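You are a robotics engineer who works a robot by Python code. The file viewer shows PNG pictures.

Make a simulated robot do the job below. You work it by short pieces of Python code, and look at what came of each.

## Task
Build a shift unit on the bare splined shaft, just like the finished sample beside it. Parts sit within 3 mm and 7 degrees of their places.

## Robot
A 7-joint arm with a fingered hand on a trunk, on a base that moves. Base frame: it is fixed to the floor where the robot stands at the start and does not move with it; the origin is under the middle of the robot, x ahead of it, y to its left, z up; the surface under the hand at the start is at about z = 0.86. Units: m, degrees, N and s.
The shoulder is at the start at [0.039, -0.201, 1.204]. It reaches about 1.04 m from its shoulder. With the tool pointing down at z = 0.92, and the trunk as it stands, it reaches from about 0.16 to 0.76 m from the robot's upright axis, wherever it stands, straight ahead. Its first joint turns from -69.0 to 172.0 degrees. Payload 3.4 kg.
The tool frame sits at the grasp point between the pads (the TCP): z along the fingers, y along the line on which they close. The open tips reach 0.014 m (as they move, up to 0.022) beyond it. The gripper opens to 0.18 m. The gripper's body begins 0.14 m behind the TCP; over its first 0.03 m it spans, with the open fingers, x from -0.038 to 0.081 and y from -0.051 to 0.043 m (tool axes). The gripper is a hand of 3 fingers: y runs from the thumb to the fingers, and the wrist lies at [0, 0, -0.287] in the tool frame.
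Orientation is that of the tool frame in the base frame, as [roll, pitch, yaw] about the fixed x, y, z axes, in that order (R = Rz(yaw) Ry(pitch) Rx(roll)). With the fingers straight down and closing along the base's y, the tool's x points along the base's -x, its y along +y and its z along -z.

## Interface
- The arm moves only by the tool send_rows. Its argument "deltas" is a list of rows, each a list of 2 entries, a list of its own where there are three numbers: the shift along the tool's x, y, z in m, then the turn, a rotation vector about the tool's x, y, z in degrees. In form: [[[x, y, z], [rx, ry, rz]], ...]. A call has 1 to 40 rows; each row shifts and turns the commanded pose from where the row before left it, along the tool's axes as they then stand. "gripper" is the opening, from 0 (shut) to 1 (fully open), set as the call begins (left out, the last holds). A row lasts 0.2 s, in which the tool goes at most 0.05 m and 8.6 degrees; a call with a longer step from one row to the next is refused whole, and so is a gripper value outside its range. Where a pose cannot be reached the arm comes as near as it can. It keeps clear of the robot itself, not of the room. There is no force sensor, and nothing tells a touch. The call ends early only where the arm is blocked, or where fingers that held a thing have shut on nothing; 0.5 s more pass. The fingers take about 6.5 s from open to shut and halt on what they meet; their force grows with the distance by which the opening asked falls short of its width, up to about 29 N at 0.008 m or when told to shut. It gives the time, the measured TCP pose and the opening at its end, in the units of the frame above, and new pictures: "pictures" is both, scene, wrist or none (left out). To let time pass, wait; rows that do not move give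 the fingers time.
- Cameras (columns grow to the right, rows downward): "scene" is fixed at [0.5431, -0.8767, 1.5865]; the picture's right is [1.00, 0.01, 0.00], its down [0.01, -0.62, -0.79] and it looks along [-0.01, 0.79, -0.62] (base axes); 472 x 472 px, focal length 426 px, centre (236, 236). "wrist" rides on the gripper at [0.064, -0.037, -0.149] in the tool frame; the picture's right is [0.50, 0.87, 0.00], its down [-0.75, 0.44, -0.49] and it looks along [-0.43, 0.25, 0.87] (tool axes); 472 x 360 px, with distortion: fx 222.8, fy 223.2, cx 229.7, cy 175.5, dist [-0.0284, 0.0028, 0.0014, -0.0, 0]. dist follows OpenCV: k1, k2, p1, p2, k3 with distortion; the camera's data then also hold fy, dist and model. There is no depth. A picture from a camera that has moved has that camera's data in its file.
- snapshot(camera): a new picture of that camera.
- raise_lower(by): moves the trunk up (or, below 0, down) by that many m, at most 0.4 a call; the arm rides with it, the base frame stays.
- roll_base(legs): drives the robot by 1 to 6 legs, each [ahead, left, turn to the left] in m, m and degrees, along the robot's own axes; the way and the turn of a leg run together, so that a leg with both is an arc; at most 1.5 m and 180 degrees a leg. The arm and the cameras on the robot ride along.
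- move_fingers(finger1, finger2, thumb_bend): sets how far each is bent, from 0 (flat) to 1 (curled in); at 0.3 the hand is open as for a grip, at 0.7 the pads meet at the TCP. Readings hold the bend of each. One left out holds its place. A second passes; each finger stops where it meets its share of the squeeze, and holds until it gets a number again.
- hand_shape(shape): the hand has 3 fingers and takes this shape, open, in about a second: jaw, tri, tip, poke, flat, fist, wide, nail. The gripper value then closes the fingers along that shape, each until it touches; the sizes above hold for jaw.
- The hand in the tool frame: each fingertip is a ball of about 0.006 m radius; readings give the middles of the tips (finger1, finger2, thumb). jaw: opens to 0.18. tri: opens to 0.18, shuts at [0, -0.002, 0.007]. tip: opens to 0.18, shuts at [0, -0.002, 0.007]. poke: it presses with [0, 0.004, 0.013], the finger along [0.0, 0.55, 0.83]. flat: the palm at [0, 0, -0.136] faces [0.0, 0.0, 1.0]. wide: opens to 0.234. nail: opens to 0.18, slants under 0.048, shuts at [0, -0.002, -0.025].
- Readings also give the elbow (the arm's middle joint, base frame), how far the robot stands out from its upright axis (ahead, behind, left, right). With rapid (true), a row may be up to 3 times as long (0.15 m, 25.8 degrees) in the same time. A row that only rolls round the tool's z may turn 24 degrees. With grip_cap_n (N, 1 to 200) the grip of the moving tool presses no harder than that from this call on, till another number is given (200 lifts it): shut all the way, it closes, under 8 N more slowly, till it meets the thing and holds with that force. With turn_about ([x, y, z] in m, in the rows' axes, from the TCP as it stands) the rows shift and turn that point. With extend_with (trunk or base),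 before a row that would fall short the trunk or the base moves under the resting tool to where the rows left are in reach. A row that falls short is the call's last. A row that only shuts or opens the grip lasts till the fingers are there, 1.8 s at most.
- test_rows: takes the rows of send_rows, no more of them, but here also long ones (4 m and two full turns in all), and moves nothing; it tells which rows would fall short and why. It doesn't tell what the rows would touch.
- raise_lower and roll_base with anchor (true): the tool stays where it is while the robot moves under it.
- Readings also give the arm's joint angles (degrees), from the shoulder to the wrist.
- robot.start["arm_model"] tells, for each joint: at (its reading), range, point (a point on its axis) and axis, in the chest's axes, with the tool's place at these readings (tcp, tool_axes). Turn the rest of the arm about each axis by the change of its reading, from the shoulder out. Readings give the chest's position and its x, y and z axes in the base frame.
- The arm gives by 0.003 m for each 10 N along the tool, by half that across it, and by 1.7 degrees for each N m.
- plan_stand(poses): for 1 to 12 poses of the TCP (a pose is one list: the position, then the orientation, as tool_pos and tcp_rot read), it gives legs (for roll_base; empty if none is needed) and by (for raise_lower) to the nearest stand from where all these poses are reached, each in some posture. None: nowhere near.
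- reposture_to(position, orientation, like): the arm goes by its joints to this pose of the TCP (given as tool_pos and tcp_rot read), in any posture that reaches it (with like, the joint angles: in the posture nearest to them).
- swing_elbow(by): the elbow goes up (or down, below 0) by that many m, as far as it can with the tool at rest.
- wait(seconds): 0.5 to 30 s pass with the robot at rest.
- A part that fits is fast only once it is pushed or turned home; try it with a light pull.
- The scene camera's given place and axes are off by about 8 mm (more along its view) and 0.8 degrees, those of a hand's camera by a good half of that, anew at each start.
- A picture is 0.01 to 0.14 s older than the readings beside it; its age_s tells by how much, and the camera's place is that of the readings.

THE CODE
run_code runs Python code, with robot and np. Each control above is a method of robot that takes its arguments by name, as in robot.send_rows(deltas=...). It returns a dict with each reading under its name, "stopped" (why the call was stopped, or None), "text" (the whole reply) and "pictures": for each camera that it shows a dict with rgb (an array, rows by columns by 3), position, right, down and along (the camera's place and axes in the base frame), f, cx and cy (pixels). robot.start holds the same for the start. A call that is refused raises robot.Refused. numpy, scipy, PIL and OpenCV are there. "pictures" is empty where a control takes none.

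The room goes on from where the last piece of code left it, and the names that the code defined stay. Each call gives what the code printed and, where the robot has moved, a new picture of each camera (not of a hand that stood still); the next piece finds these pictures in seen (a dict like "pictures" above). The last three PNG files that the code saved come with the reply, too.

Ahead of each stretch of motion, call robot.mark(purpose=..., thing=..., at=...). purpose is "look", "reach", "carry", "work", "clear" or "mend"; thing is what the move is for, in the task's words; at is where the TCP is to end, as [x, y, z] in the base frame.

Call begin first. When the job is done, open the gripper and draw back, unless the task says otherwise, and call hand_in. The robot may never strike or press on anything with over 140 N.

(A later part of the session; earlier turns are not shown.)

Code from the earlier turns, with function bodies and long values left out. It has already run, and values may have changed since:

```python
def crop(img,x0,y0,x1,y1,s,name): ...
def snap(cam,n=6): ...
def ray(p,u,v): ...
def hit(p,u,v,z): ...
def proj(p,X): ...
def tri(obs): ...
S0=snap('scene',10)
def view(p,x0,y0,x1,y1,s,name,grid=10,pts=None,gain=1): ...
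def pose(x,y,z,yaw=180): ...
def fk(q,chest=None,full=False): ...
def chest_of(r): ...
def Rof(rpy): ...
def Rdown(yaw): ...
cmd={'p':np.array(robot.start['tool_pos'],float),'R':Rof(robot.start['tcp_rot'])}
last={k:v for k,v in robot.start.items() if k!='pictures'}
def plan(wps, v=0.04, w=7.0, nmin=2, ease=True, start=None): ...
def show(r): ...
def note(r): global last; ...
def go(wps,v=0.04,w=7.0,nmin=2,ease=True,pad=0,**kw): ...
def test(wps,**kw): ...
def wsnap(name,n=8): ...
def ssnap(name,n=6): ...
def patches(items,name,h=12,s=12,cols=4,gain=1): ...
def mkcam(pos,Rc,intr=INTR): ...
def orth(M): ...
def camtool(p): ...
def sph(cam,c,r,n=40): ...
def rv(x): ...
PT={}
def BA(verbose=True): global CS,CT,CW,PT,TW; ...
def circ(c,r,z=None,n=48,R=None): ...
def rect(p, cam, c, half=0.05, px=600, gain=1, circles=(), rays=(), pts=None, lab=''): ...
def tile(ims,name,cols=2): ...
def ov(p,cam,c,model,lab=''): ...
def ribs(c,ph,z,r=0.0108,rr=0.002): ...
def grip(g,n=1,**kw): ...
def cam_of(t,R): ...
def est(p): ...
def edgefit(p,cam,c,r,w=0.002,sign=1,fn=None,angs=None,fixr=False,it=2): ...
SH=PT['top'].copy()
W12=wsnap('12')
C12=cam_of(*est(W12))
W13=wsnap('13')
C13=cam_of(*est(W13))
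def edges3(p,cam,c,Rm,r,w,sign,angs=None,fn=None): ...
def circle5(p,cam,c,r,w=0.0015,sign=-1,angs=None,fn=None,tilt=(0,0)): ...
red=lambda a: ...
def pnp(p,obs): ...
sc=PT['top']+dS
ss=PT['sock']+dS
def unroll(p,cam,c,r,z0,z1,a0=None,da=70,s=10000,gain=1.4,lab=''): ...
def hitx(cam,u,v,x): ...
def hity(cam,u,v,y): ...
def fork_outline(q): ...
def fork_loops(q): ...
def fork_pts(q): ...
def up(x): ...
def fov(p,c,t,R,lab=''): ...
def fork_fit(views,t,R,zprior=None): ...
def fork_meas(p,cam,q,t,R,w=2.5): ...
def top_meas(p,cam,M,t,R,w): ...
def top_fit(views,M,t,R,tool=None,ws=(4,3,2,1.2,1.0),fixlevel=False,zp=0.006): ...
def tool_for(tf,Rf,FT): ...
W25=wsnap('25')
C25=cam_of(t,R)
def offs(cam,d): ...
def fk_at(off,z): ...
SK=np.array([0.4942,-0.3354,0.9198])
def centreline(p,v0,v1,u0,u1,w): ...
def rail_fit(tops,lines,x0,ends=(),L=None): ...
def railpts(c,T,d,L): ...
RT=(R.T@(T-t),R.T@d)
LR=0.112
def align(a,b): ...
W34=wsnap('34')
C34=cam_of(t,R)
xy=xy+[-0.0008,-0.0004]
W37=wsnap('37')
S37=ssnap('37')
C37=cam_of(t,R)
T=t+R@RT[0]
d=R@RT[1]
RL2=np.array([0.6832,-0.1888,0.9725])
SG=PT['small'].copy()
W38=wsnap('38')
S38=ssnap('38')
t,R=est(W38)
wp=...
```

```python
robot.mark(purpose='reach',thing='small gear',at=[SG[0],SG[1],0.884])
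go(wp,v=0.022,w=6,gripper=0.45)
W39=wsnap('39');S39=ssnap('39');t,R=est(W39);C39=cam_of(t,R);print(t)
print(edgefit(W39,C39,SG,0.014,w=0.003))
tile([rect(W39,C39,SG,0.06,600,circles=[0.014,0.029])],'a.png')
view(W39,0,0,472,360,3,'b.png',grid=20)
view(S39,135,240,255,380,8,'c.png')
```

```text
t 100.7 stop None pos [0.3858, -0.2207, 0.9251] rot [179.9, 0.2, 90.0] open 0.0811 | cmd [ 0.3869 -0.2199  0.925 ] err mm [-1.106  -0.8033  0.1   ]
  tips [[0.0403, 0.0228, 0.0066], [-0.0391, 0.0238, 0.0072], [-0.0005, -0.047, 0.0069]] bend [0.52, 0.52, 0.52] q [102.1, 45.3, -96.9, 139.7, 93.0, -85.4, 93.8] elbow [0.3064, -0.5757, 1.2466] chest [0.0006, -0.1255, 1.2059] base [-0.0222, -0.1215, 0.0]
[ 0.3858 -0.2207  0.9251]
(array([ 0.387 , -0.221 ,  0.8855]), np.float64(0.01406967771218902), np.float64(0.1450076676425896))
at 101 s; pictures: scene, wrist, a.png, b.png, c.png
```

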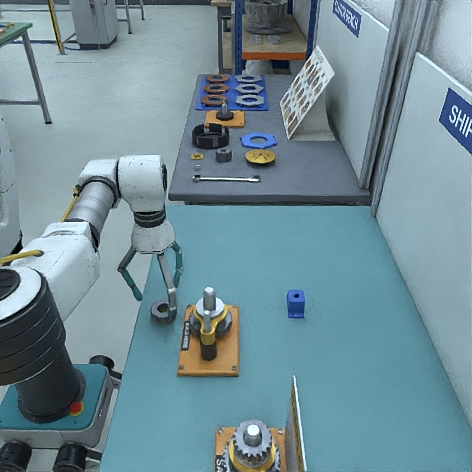

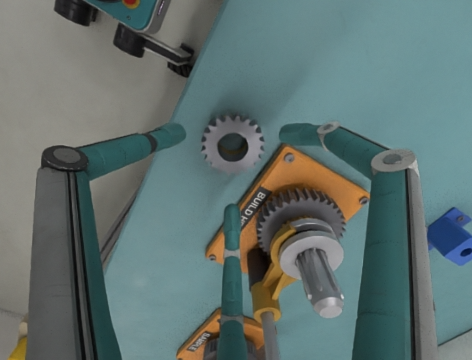

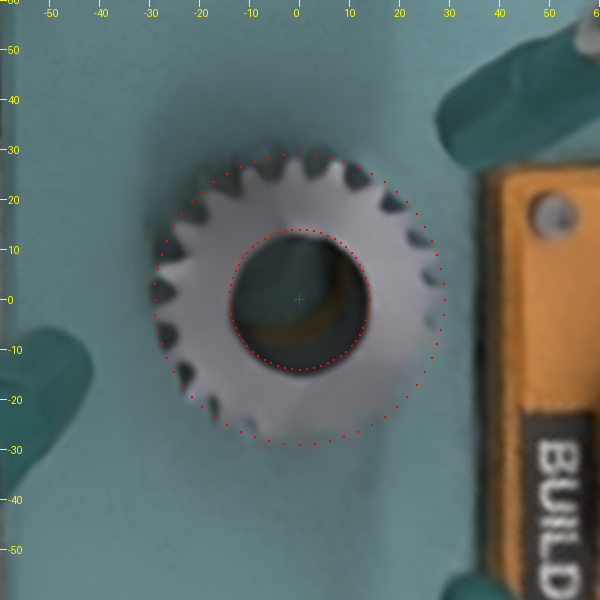

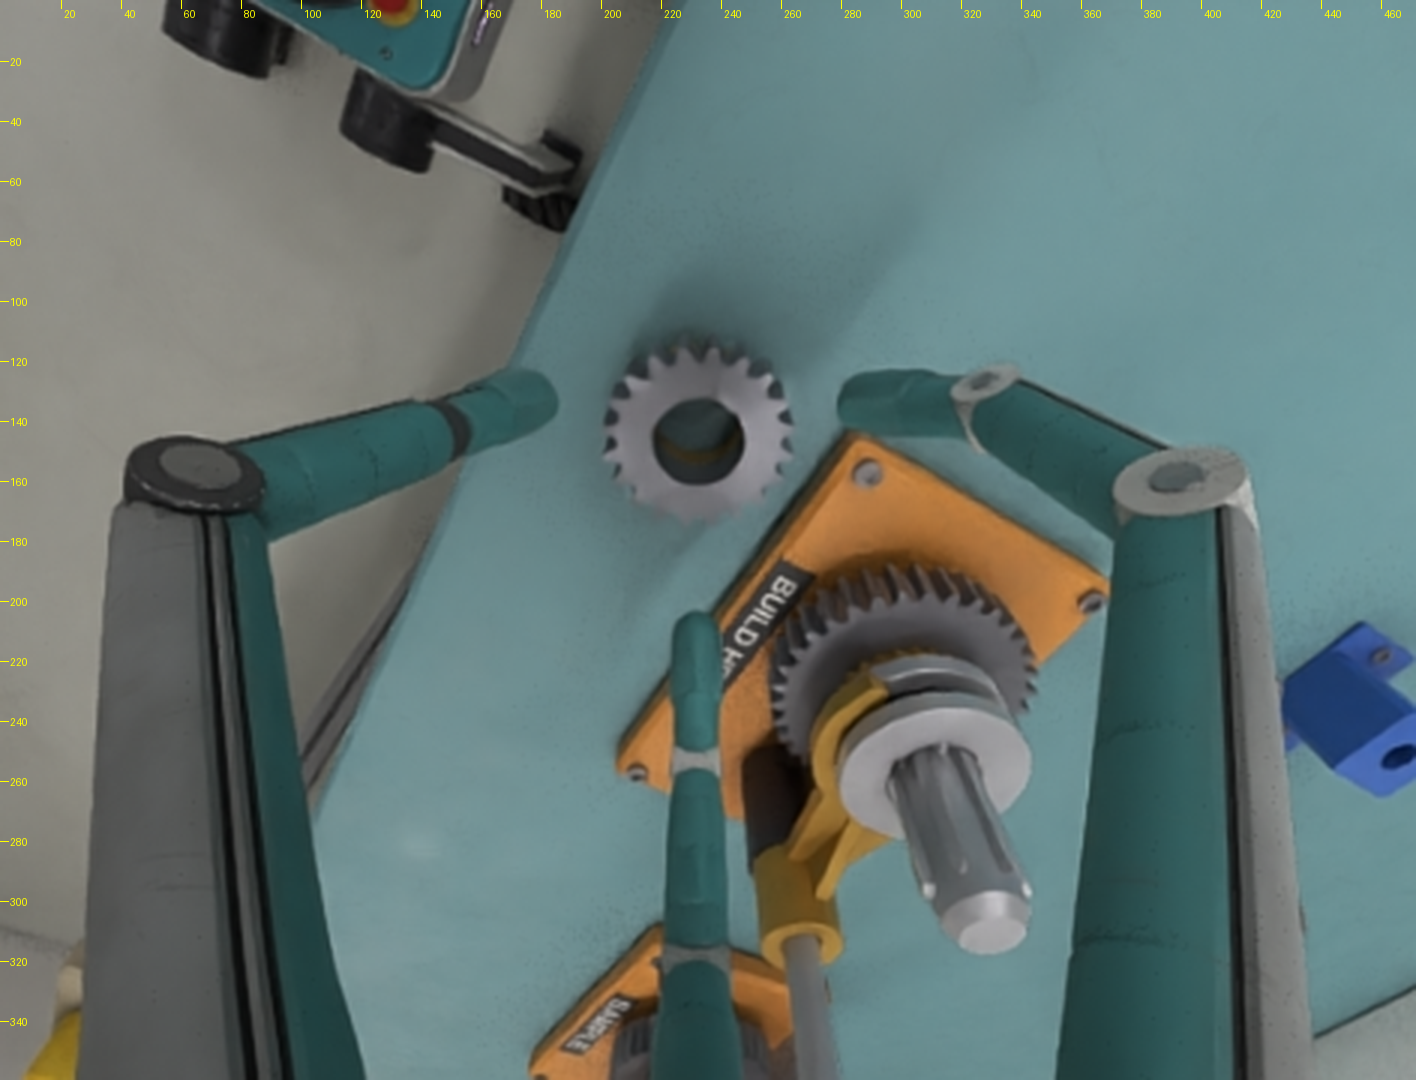

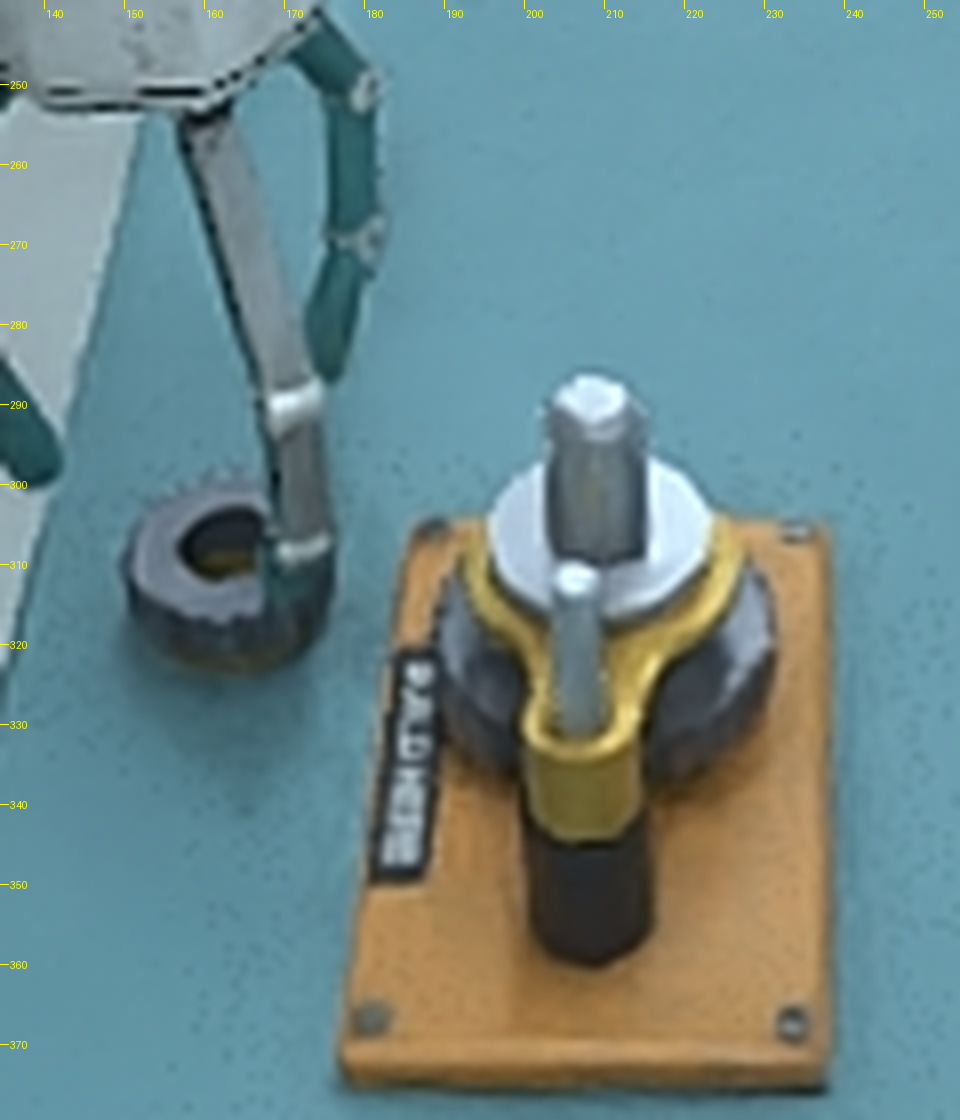

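```python
cmd['p'],cmd['R']=t.copy(),orth(0.5*(R+cmd['R']))
SG=np.array([0.387,-0.2207,0.8855])
go([([SG[0]-0.0005,SG[1],0.8838],Rdown(90))],v=0.011)
W40=wsnap('40');S40=ssnap('40');t,R=est(W40);C40=cam_of(t,R);print(t)
c,r_,e=edgefit(W40,C40,SG,0.014,w=0.003);print(c,r_,e)
tile([rect(W40,C40,SG,0.06,600,circles=[0.014,0.029])],'a.png')
view(S40,130,250,220,350,8,'c.png')
```

```text
t 102.1 stop None pos [0.3886, -0.221, 0.8837] rot [180.0, 0.2, 90.0] open 0.0811 | cmd [ 0.3865 -0.2207  0.8838] err mm [ 2.1 -0.3 -0.1]
  tips [[0.0403, 0.0228, 0.0066], [-0.0391, 0.0238, 0.0072], [-0.0005, -0.047, 0.0069]] bend [0.52, 0.52, 0.52] q [97.4, 45.3, -100.2, 139.2, 86.0, -83.5, 93.8] elbow [0.307, -0.5759, 1.2196] chest [0.0006, -0.1254, 1.2059] base [-0.0222, -0.1215, 0.0]
[ 0.3873 -0.222   0.8836]
[ 0.3867 -0.2208  0.8855] 0.014067760781738391 0.08223303304077512
at 102 s; pictures: scene, wrist, a.png, c.png
```

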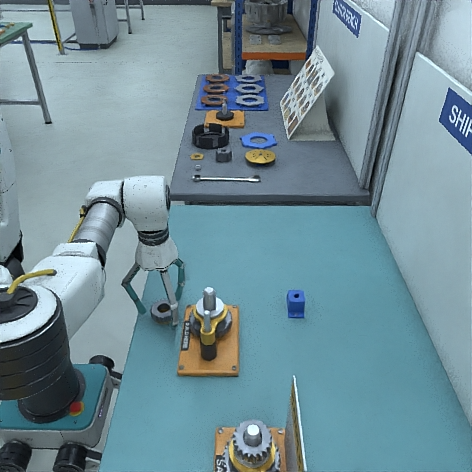

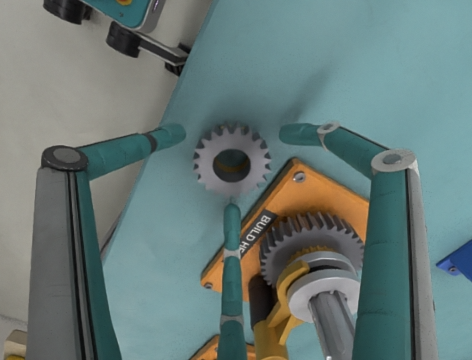

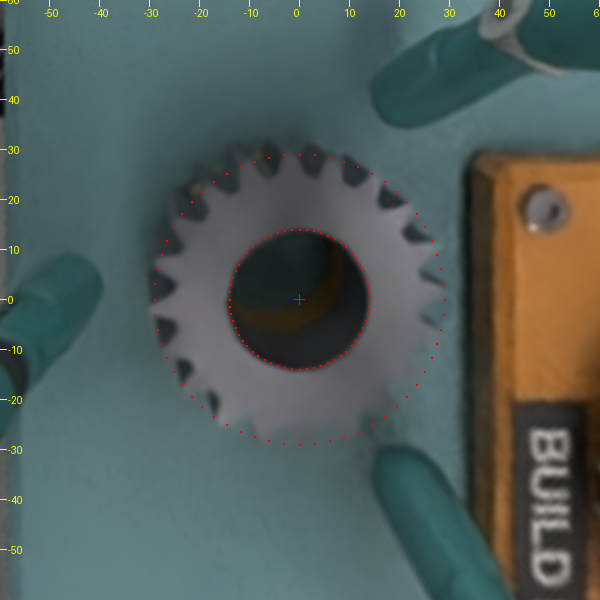

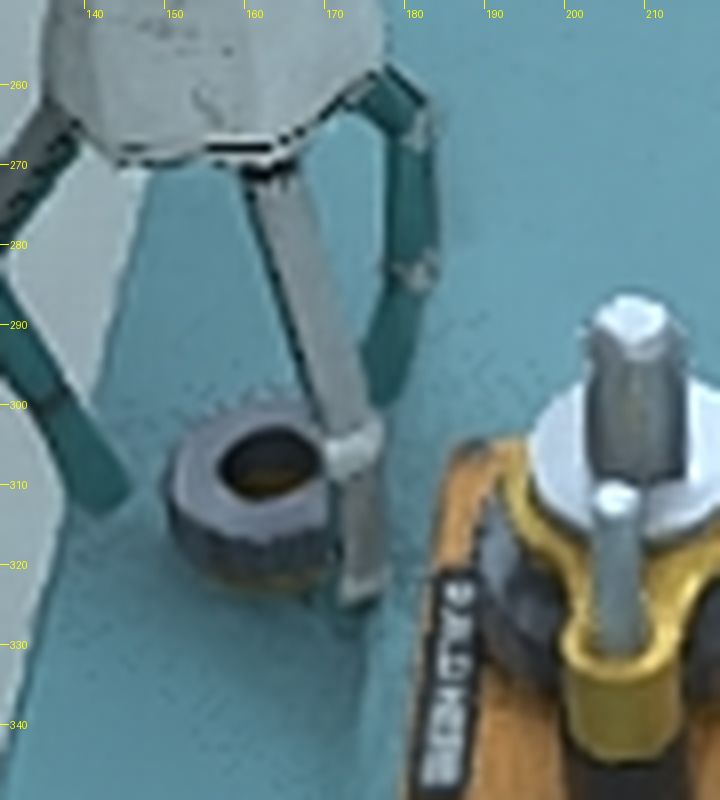

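```python
grip(0.24,grip_cap_n=22)
W41=wsnap('41');print(edgefit(W41,CT,[0,0,-0.002],0.014,w=0.003))
rad=np.linalg.norm(np.array(last['fingertips'])[:,:2],axis=1);print(rad)
assert not last['stopped'] and np.all(abs(rad-0.0315)<0.003)
robot.mark(purpose='carry',thing='small gear',at=[SH[0],SH[1],0.958])
cmd['p']=est(W41)[0];p=cmd['p']
go([([p[0]+0.002,p[1],0.95],None),([0.41,-0.228,1.02],None),([0.465,-0.25,1.034],None),([SH[0]-0.001,SH[1]-0.0005,1.018],None)],v=0.025)
W42=wsnap('42');S42=ssnap('42');t,R=est(W42);C42=cam_of(t,R);print(t)
view(W42,0,0,472,360,3,'b.png',grid=20,pts=proj(C42,np.array(list(PT.values()))))
view(S42,165,245,255,360,9,'c.png')
patches([(W42,*proj(C42,PT[n])[0],n) for n in ['b1','b2','b3','b4','s1','s2']],'a.png',h=12,s=7,cols=7)
```

```text
t 103.4 stop None pos [0.3873, -0.2212, 0.8839] rot [179.9, 0.2, 90.0] open 0.0544 | cmd [ 0.3865 -0.2207  0.8838] err mm [ 0.8 -0.5  0.1]
  tips [[0.0272, 0.0172, 0.0065], [-0.0271, 0.0167, 0.0063], [-0.0002, -0.0324, 0.0056]] bend [0.59, 0.59, 0.57] q [97.4, 45.3, -100.2, 139.3, 85.8, -83.5, 93.9] elbow [0.3073, -0.5719, 1.2195] chest [0.0007, -0.1254, 1.2058] base [-0.0222, -0.1215, 0.0]
(array([ 0.0003,  0.0008, -0.002 ]), np.float64(0.014127190930192579), np.float64(0.0764918355252624))
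[0.0322 0.0318 0.0324]
t 106.2 stop None pos [0.4962, -0.2581, 1.018] rot [-179.9, 0.0, 90.1] open 0.0544 | cmd [ 0.4925 -0.2609  1.018 ] err mm [3.7213 2.8144 0.    ]
  tips [[0.0286, 0.0159, 0.0065], [-0.0271, 0.0167, 0.0063], [-0.0002, -0.0324, 0.0056]] bend [0.59, 0.59, 0.57] q [108.9, 44.5, -90.9, 119.0, 104.1, -93.5, 74.8] elbow [0.3079, -0.5712, 1.2803] chest [0.0018, -0.1262, 1.2033] base [-0.0222, -0.1215, 0.0]
[ 0.496  -0.2595  1.0174]
at 106 s; pictures: scene, wrist, b.png, c.png, a.png
```

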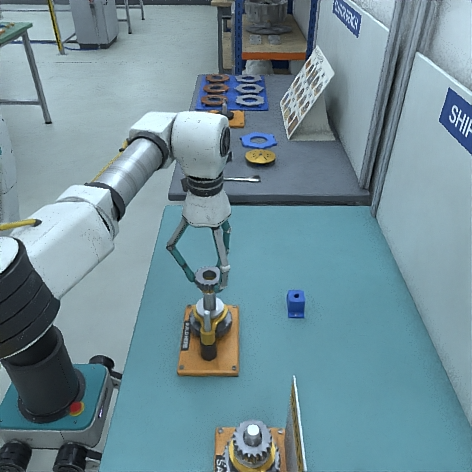

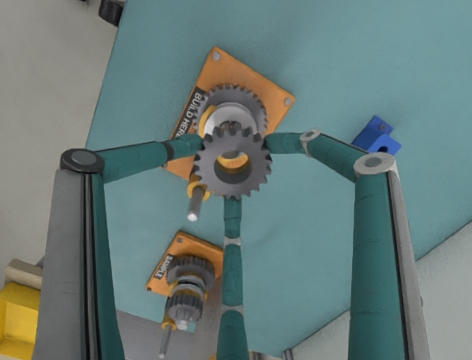

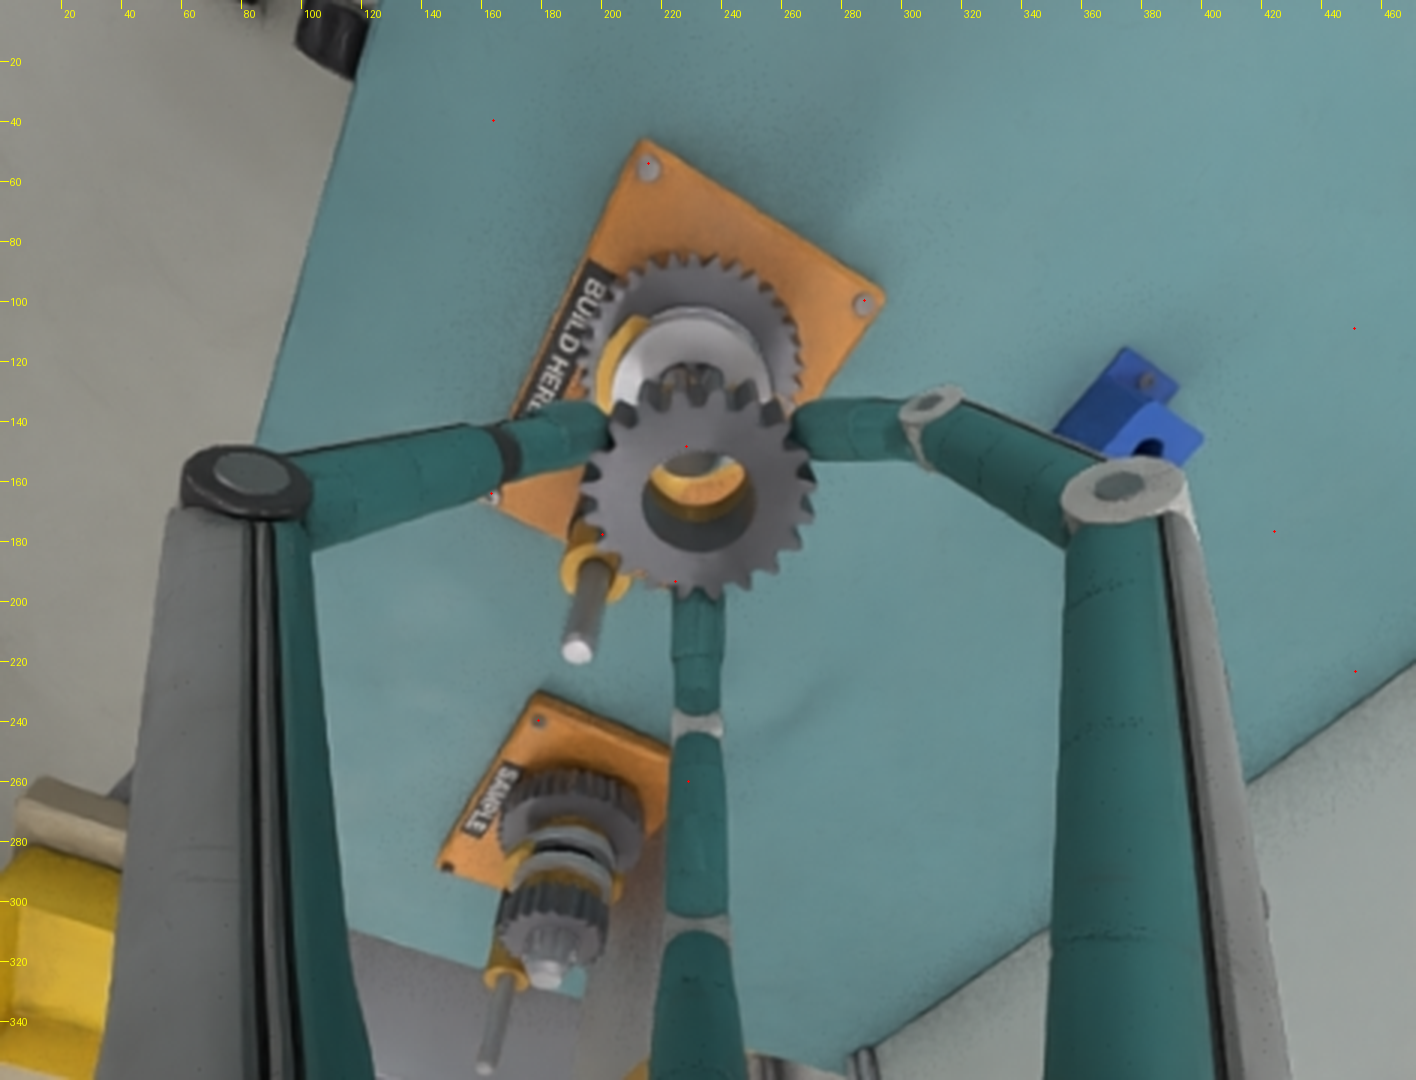

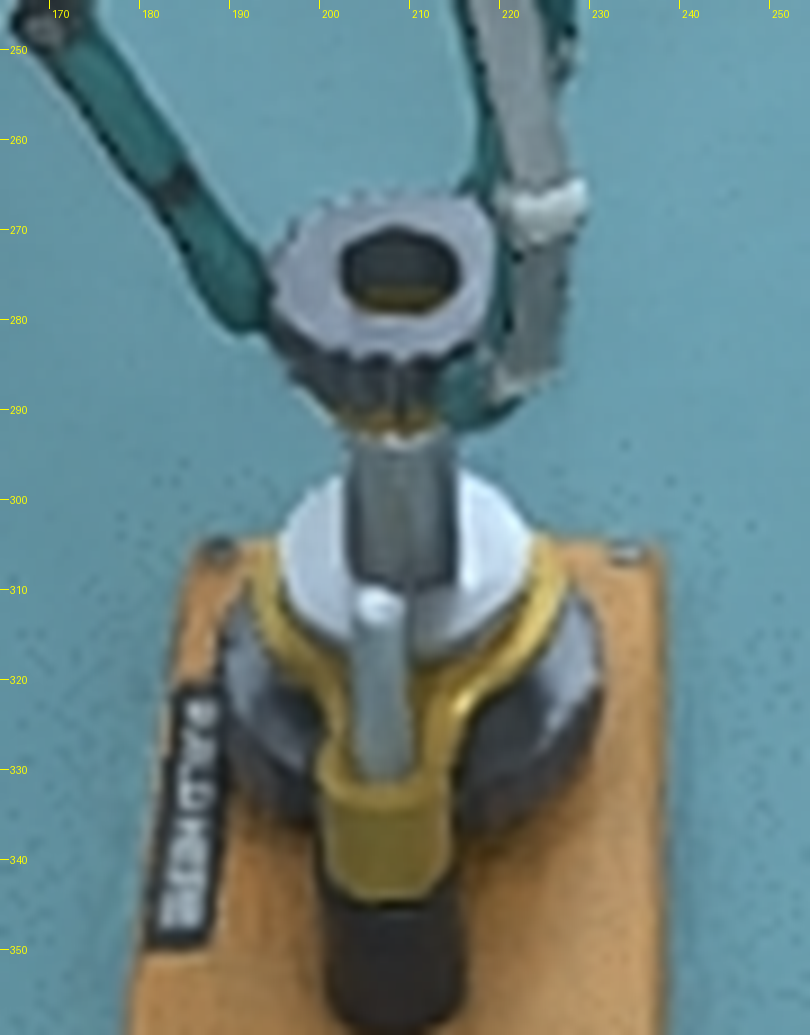

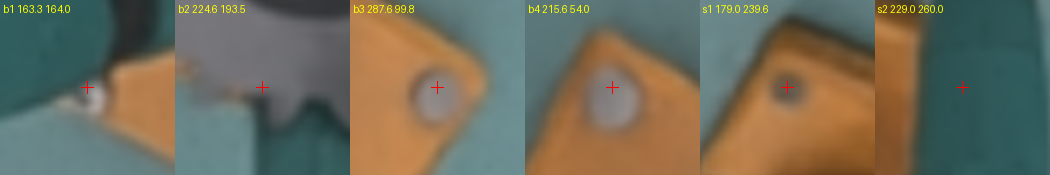

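```python
o42=offs(C42,{'b1':(1,8),'b3':(-1,8),'b4':(1,11),'s1':(1,2)})
t,R=pnp(W42,o42);C42=cam_of(t,R);print(t)
c,r_,e=edgefit(W42,CT,[0,0,-0.002],0.014,w=0.003,angs=np.arange(60,245,4));print(c,r_,e,t+R@c)
print('scene',edgefit(S42,CS,t+R@c,0.014,w=0.003))
print('sample rail',hity(C42,161.2,355.8,ss[1]),ss,'sample shaft',hity(C42,181.2,325.5,sc[1]),'my rail',tri([(C42,191.8,217),(CS,206.4,311.8)]))
pp=lambda c_,m:np.vstack([proj(C42,circ(c_,r,z,n=20)) for r,z in m])
patches([(W42,165,340,'sample',pp(ss,[(0.0045,0.998),(0.014,0.950)])),(W42,195,203,'mine',pp(SK,[(0.0045,0.998),(0.014,0.950)])),(W42,183,312,'sample',pp(sc,[(0.008,0.983),(0.029,0.960)]))],'a.png',h=24,s=10,gain=1.2)
patches([(W40,232,161,'40'),(W41,232,161,'41'),(W42,232,161,'42')],'b.png',h=44,s=6,gain=1.3)
```

```text
pnp [-0.7459  1.2403  0.1324] [ 0.0051  0.0088 -0.0037] res [ 0.1 -0.3  0.   0.  -0.1 -0.2 -0.   0.3]
[ 0.4952 -0.2582  1.0175]
[ 0.0005  0.0007 -0.002 ] 0.014235440014899268 0.05879662000239996 [ 0.4959 -0.2577  1.0195]
scene (array([ 0.4952, -0.2573,  1.0195]), np.float64(0.0137842488371328), np.float64(0.3817380494658762))
sample rail [ 0.5762 -0.6254  0.9964] [ 0.5764 -0.6254  0.9198] sample shaft [ 0.5758 -0.5501  0.9817] my rail (array([ 0.4947, -0.334 ,  0.9975]), [np.float64(0.00012811685042816957), np.float64(0.0001281168504282307)])
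at 106 s; pictures: a.png, b.png
```

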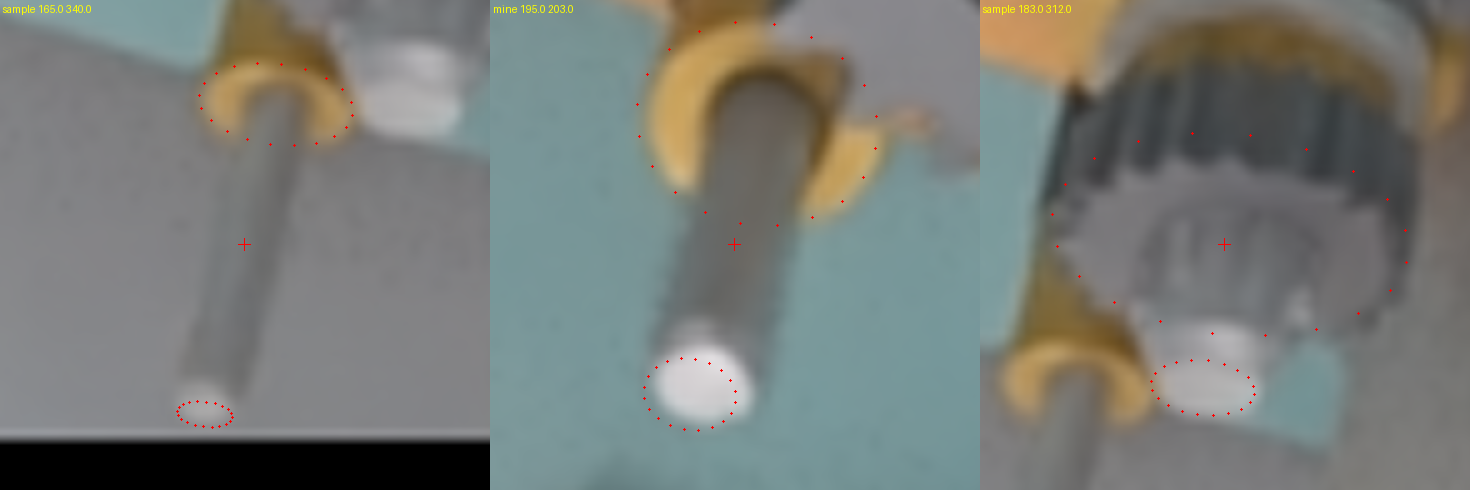

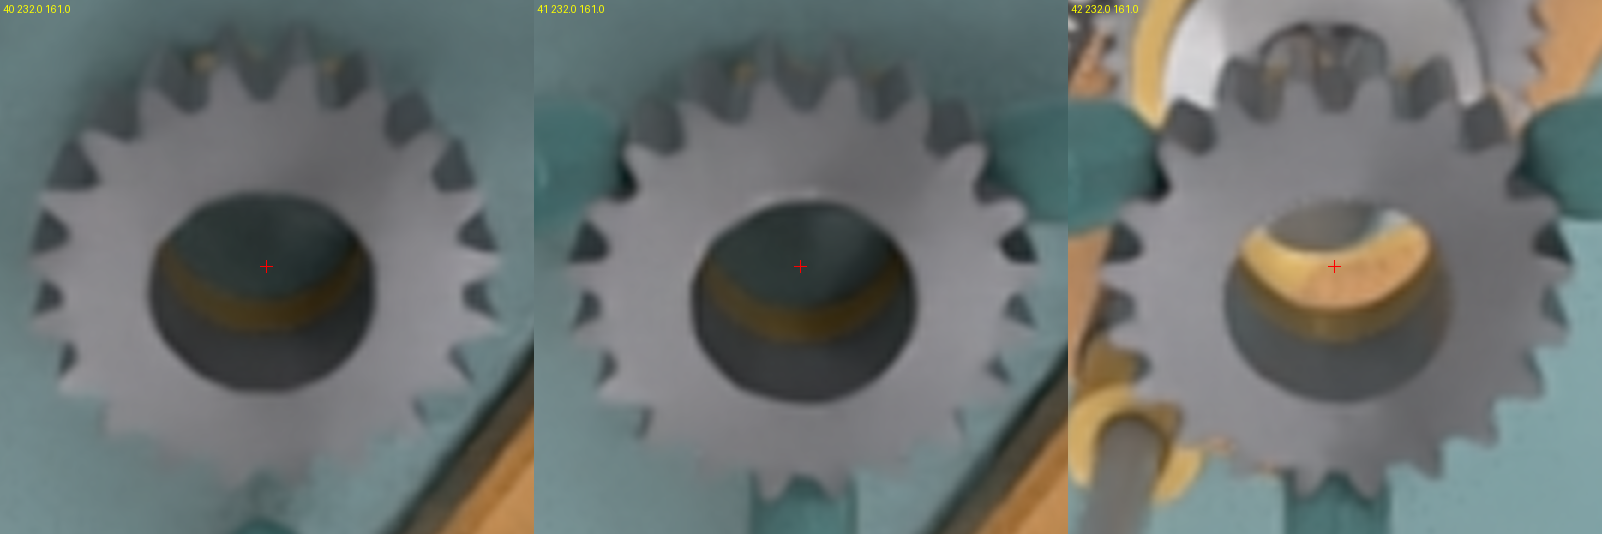

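```python
cmd['p'],cmd['R']=t.copy(),R.copy()
xy=t[:2]+[-0.0021,-0.0027]
go([([*xy,1.009],None),([*xy,0.981],None)],v=0.005)
W43=wsnap('43');t,R=est(W43);print(t)
print(edgefit(W43,CT,[0,0,-0.002],0.014,w=0.003),edgefit(W43,CT,[0,0.001,t[2]-SH[2]],0.008,w=0.002,sign=-1))
view(W43,170,105,300,220,8,'a.png')
```

```text
t 108.6 stop None pos [0.4929, -0.2618, 0.9818] rot [180.0, 0.0, 90.0] open 0.0544 | cmd [ 0.4931 -0.2609  0.981 ] err mm [-0.2117 -0.8724  0.8   ]
  tips [[0.0269, 0.0171, 0.0063], [-0.0271, 0.0167, 0.0063], [-0.0002, -0.0324, 0.0056]] bend [0.59, 0.59, 0.57] q [105.5, 45.5, -92.6, 121.1, 99.8, -90.9, 75.5] elbow [0.3021, -0.5755, 1.2599] chest [0.0022, -0.1264, 1.2032] base [-0.0222, -0.1216, 0.0]
[ 0.4926 -0.2619  0.9802]
(array([ 0.0001,  0.0008, -0.002 ]), np.float64(0.014203391029420457), np.float64(0.07863972483375306)) (array([ 0.0004,  0.0012, -0.0028]), np.float64(0.008098544861654119), np.float64(0.0962169466121243))
at 109 s; pictures: scene, wrist, a.png
```

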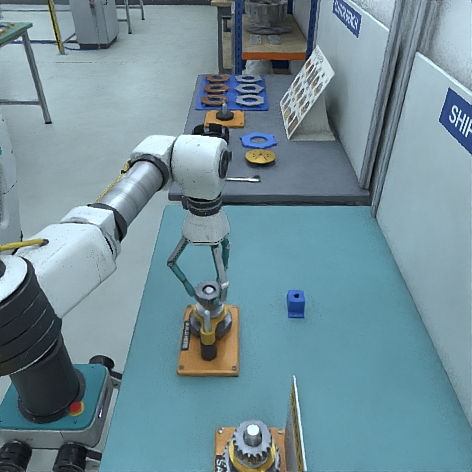

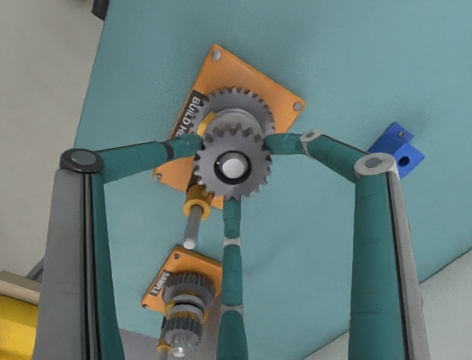

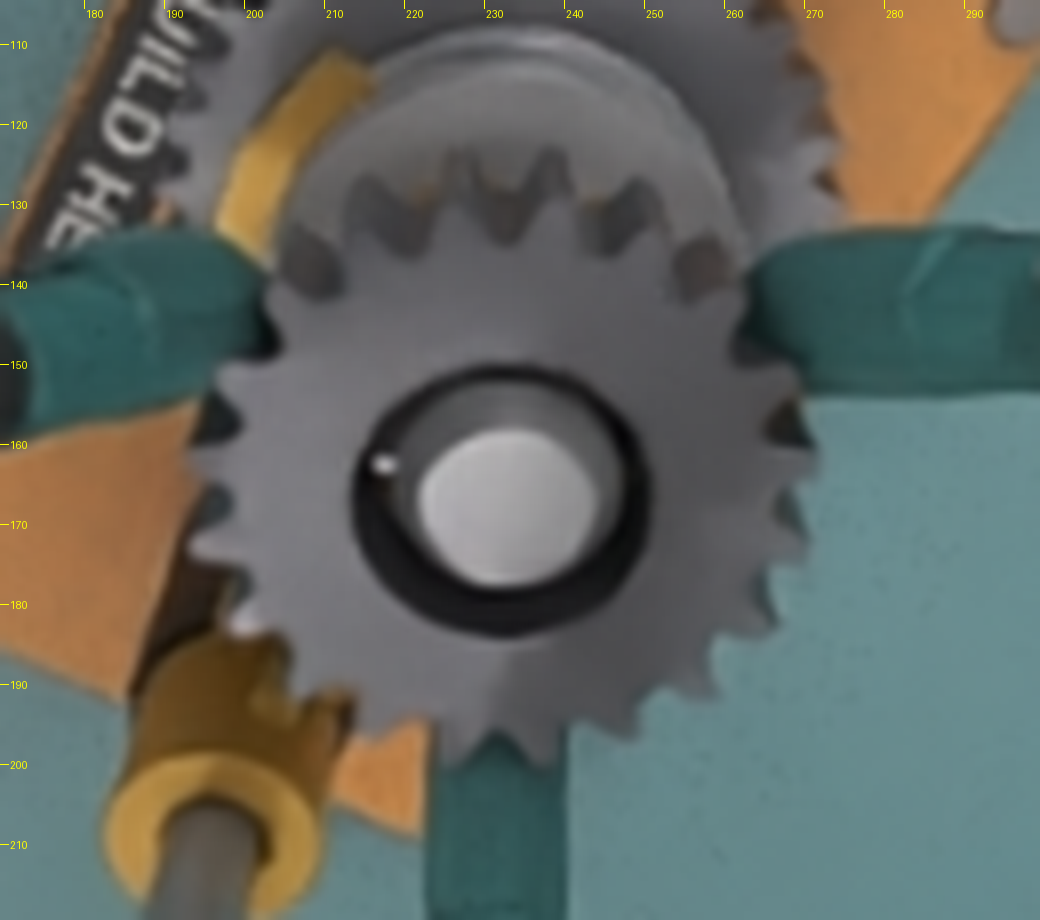

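```python
xy=xy+[0.0003,0.0003]
go([([*xy,0.9555],None)],v=0.007)
W44=wsnap('44');S44=ssnap('44');t,R=est(W44);C44=cam_of(t,R);print(t)
view(W44,120,40,340,320,4,'a.png');view(S44,165,255,255,370,9,'c.png')
```

```text
t 110.0 stop None pos [0.4937, -0.2612, 0.9604] rot [179.8, 0.1, 90.1] open 0.0551 | cmd [ 0.4934 -0.2606  0.9555] err mm [ 0.2883 -0.5724  4.9   ]
  tips [[0.0268, 0.0158, 0.0054], [-0.0274, 0.0146, 0.0059], [-0.0002, -0.0324, 0.0056]] bend [0.59, 0.59, 0.57] q [103.3, 45.6, -93.6, 121.5, 97.2, -89.4, 75.5] elbow [0.3044, -0.5757, 1.2499] chest [0.0019, -0.127, 1.2033] base [-0.0221, -0.1215, 0.0]
[ 0.4927 -0.2614  0.9593]
at 110 s; pictures: scene, wrist, a.png, c.png
```

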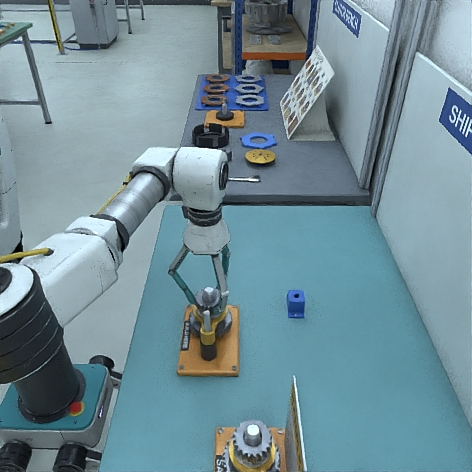

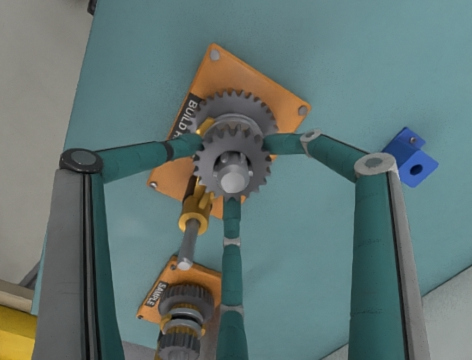

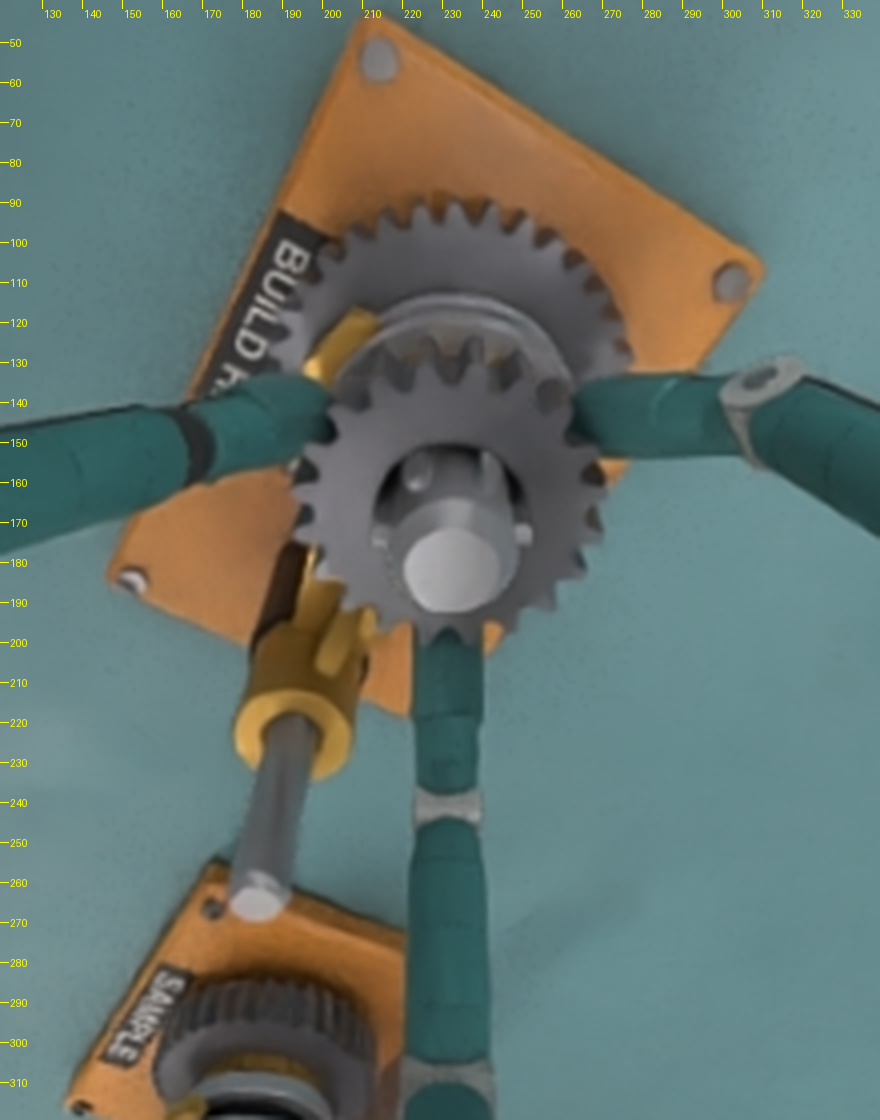

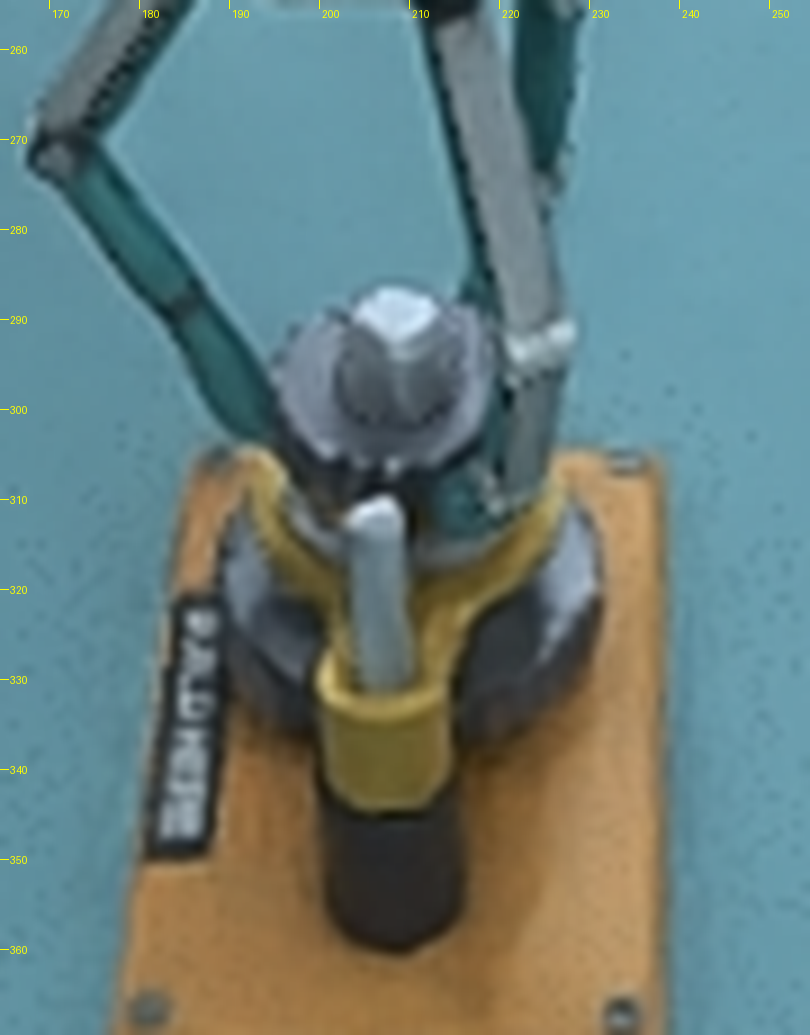

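```python
robot.mark(purpose='clear',thing='small gear',at=[0.47,-0.14,1.07])
go([([*xy,0.9585],None)],nmin=1,gripper=0.43,pad=4)
go([([*xy,1.01],None),([0.49,-0.24,1.05],None),([0.47,-0.14,1.07],None)],v=0.028)
W45=wsnap('45',12);S45=ssnap('45',12);t,R=est(W45);C45=cam_of(t,R);print(t)
view(W45,150,100,330,340,5,'a.png');view(S45,165,265,305,472,6,'b.png')
tile([unroll(W45,C45,SH,0.029,0.875,0.98,s=8000,lab='build wrist'),unroll(W25,C25,sc,0.029,0.875,0.98,s=8000,lab='sample wrist'),unroll(S45,CS,SH,0.029,0.875,0.98,s=8000,lab='build scene'),unroll(S45,CS,sc,0.029,0.875,0.98,s=8000,lab='sample scene')],'c.png',4)
print('changed px near sample',(np.abs(S45['f32'][400:,200:320]-S0['f32'][400:,200:320]).mean(2)>25).sum())
```

```text
t 111.2 stop None pos [0.492, -0.2609, 0.9578] rot [179.9, 0.2, 90.1] open 0.0777 | cmd [ 0.4934 -0.2606  0.9585] err mm [-1.4117 -0.2724 -0.7   ]
  tips [[0.0399, 0.0228, 0.0073], [-0.0392, 0.023, 0.007], [-0.0001, -0.0446, 0.0063]] bend [0.53, 0.53, 0.53] q [103.3, 45.7, -93.7, 121.7, 97.2, -89.5, 75.6] elbow [0.3046, -0.5766, 1.2474] chest [0.002, -0.1267, 1.2031] base [-0.0222, -0.1215, 0.0]
t 113.8 stop None pos [0.4671, -0.1404, 1.069] rot [179.9, 0.2, 90.1] open 0.0774 | cmd [ 0.47 -0.14  1.07] err mm [-2.9 -0.4 -1. ]
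  tips [[0.0387, 0.0223, 0.0077], [-0.0392, 0.023, 0.007], [-0.0001, -0.0446, 0.0063]] bend [0.53, 0.53, 0.53] q [113.0, 29.4, -86.7, 115.1, 110.6, -94.5, 86.9] elbow [0.3486, -0.4812, 1.3215] chest [0.0028, -0.1249, 1.2029] base [-0.0222, -0.1215, 0.0]
[ 0.4675 -0.1411  1.0684]
changed px near sample 6
at 114 s; pictures: scene, wrist, a.png, b.png, c.png
```

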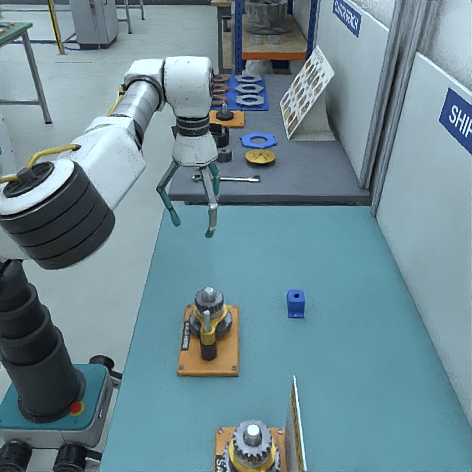

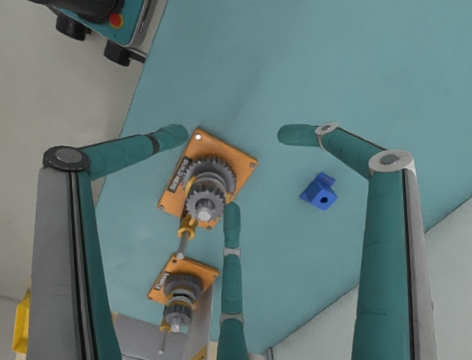

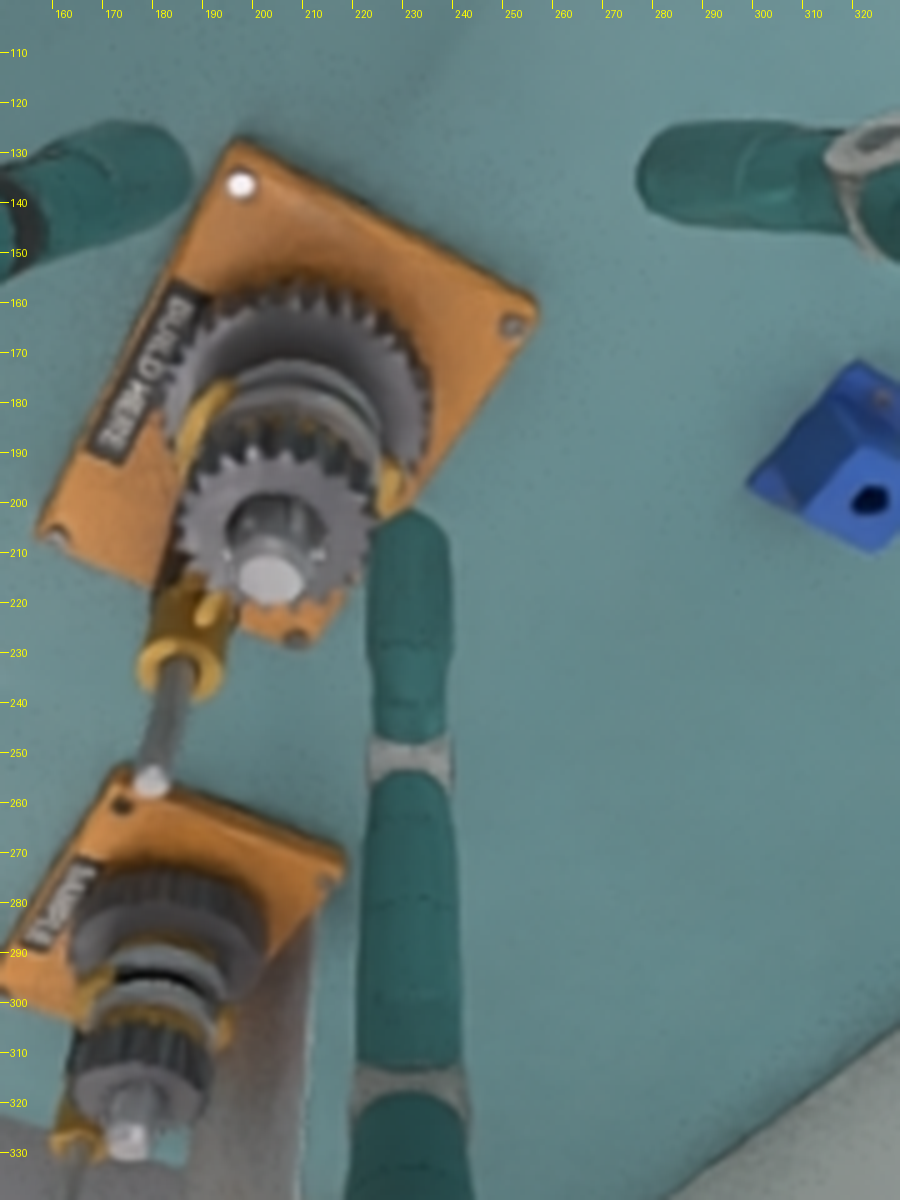

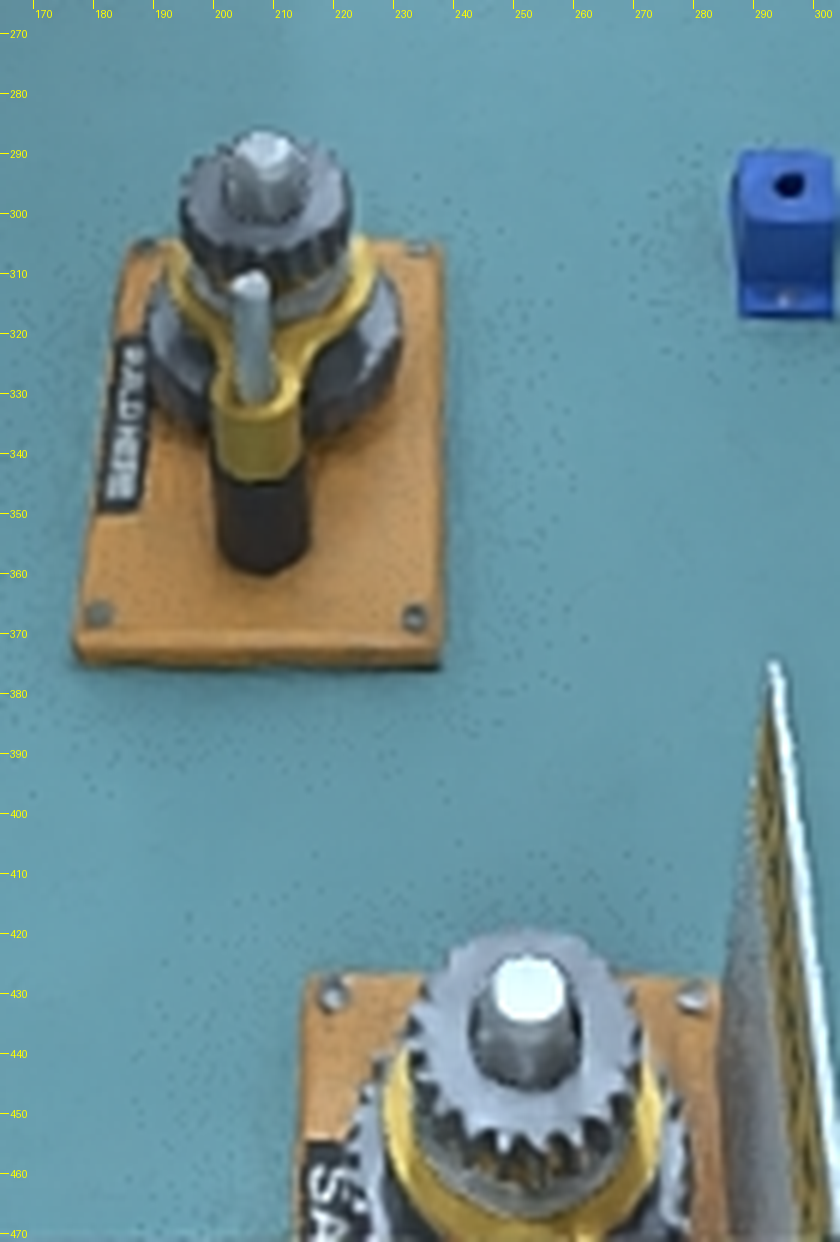

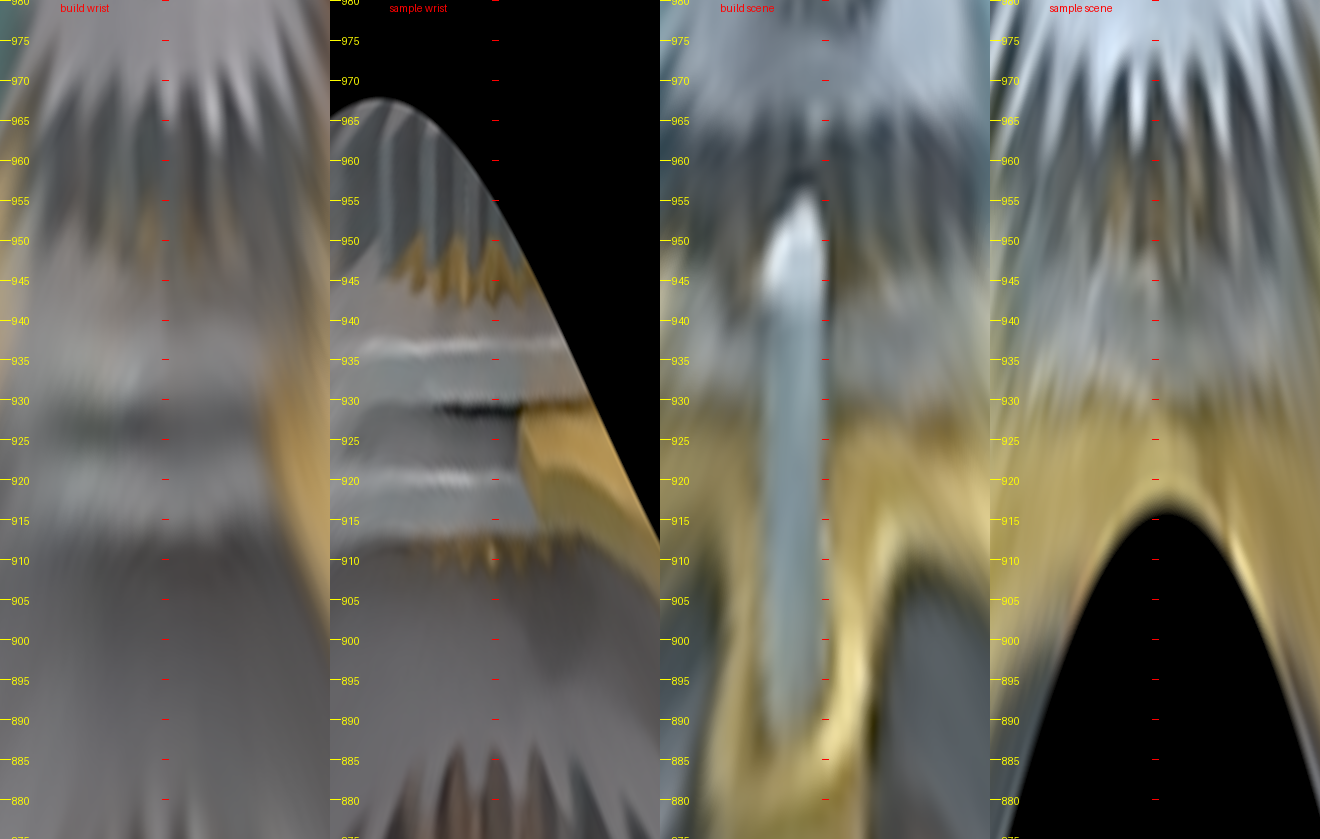

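Request:
hand_in()

```text
Handed in.
```

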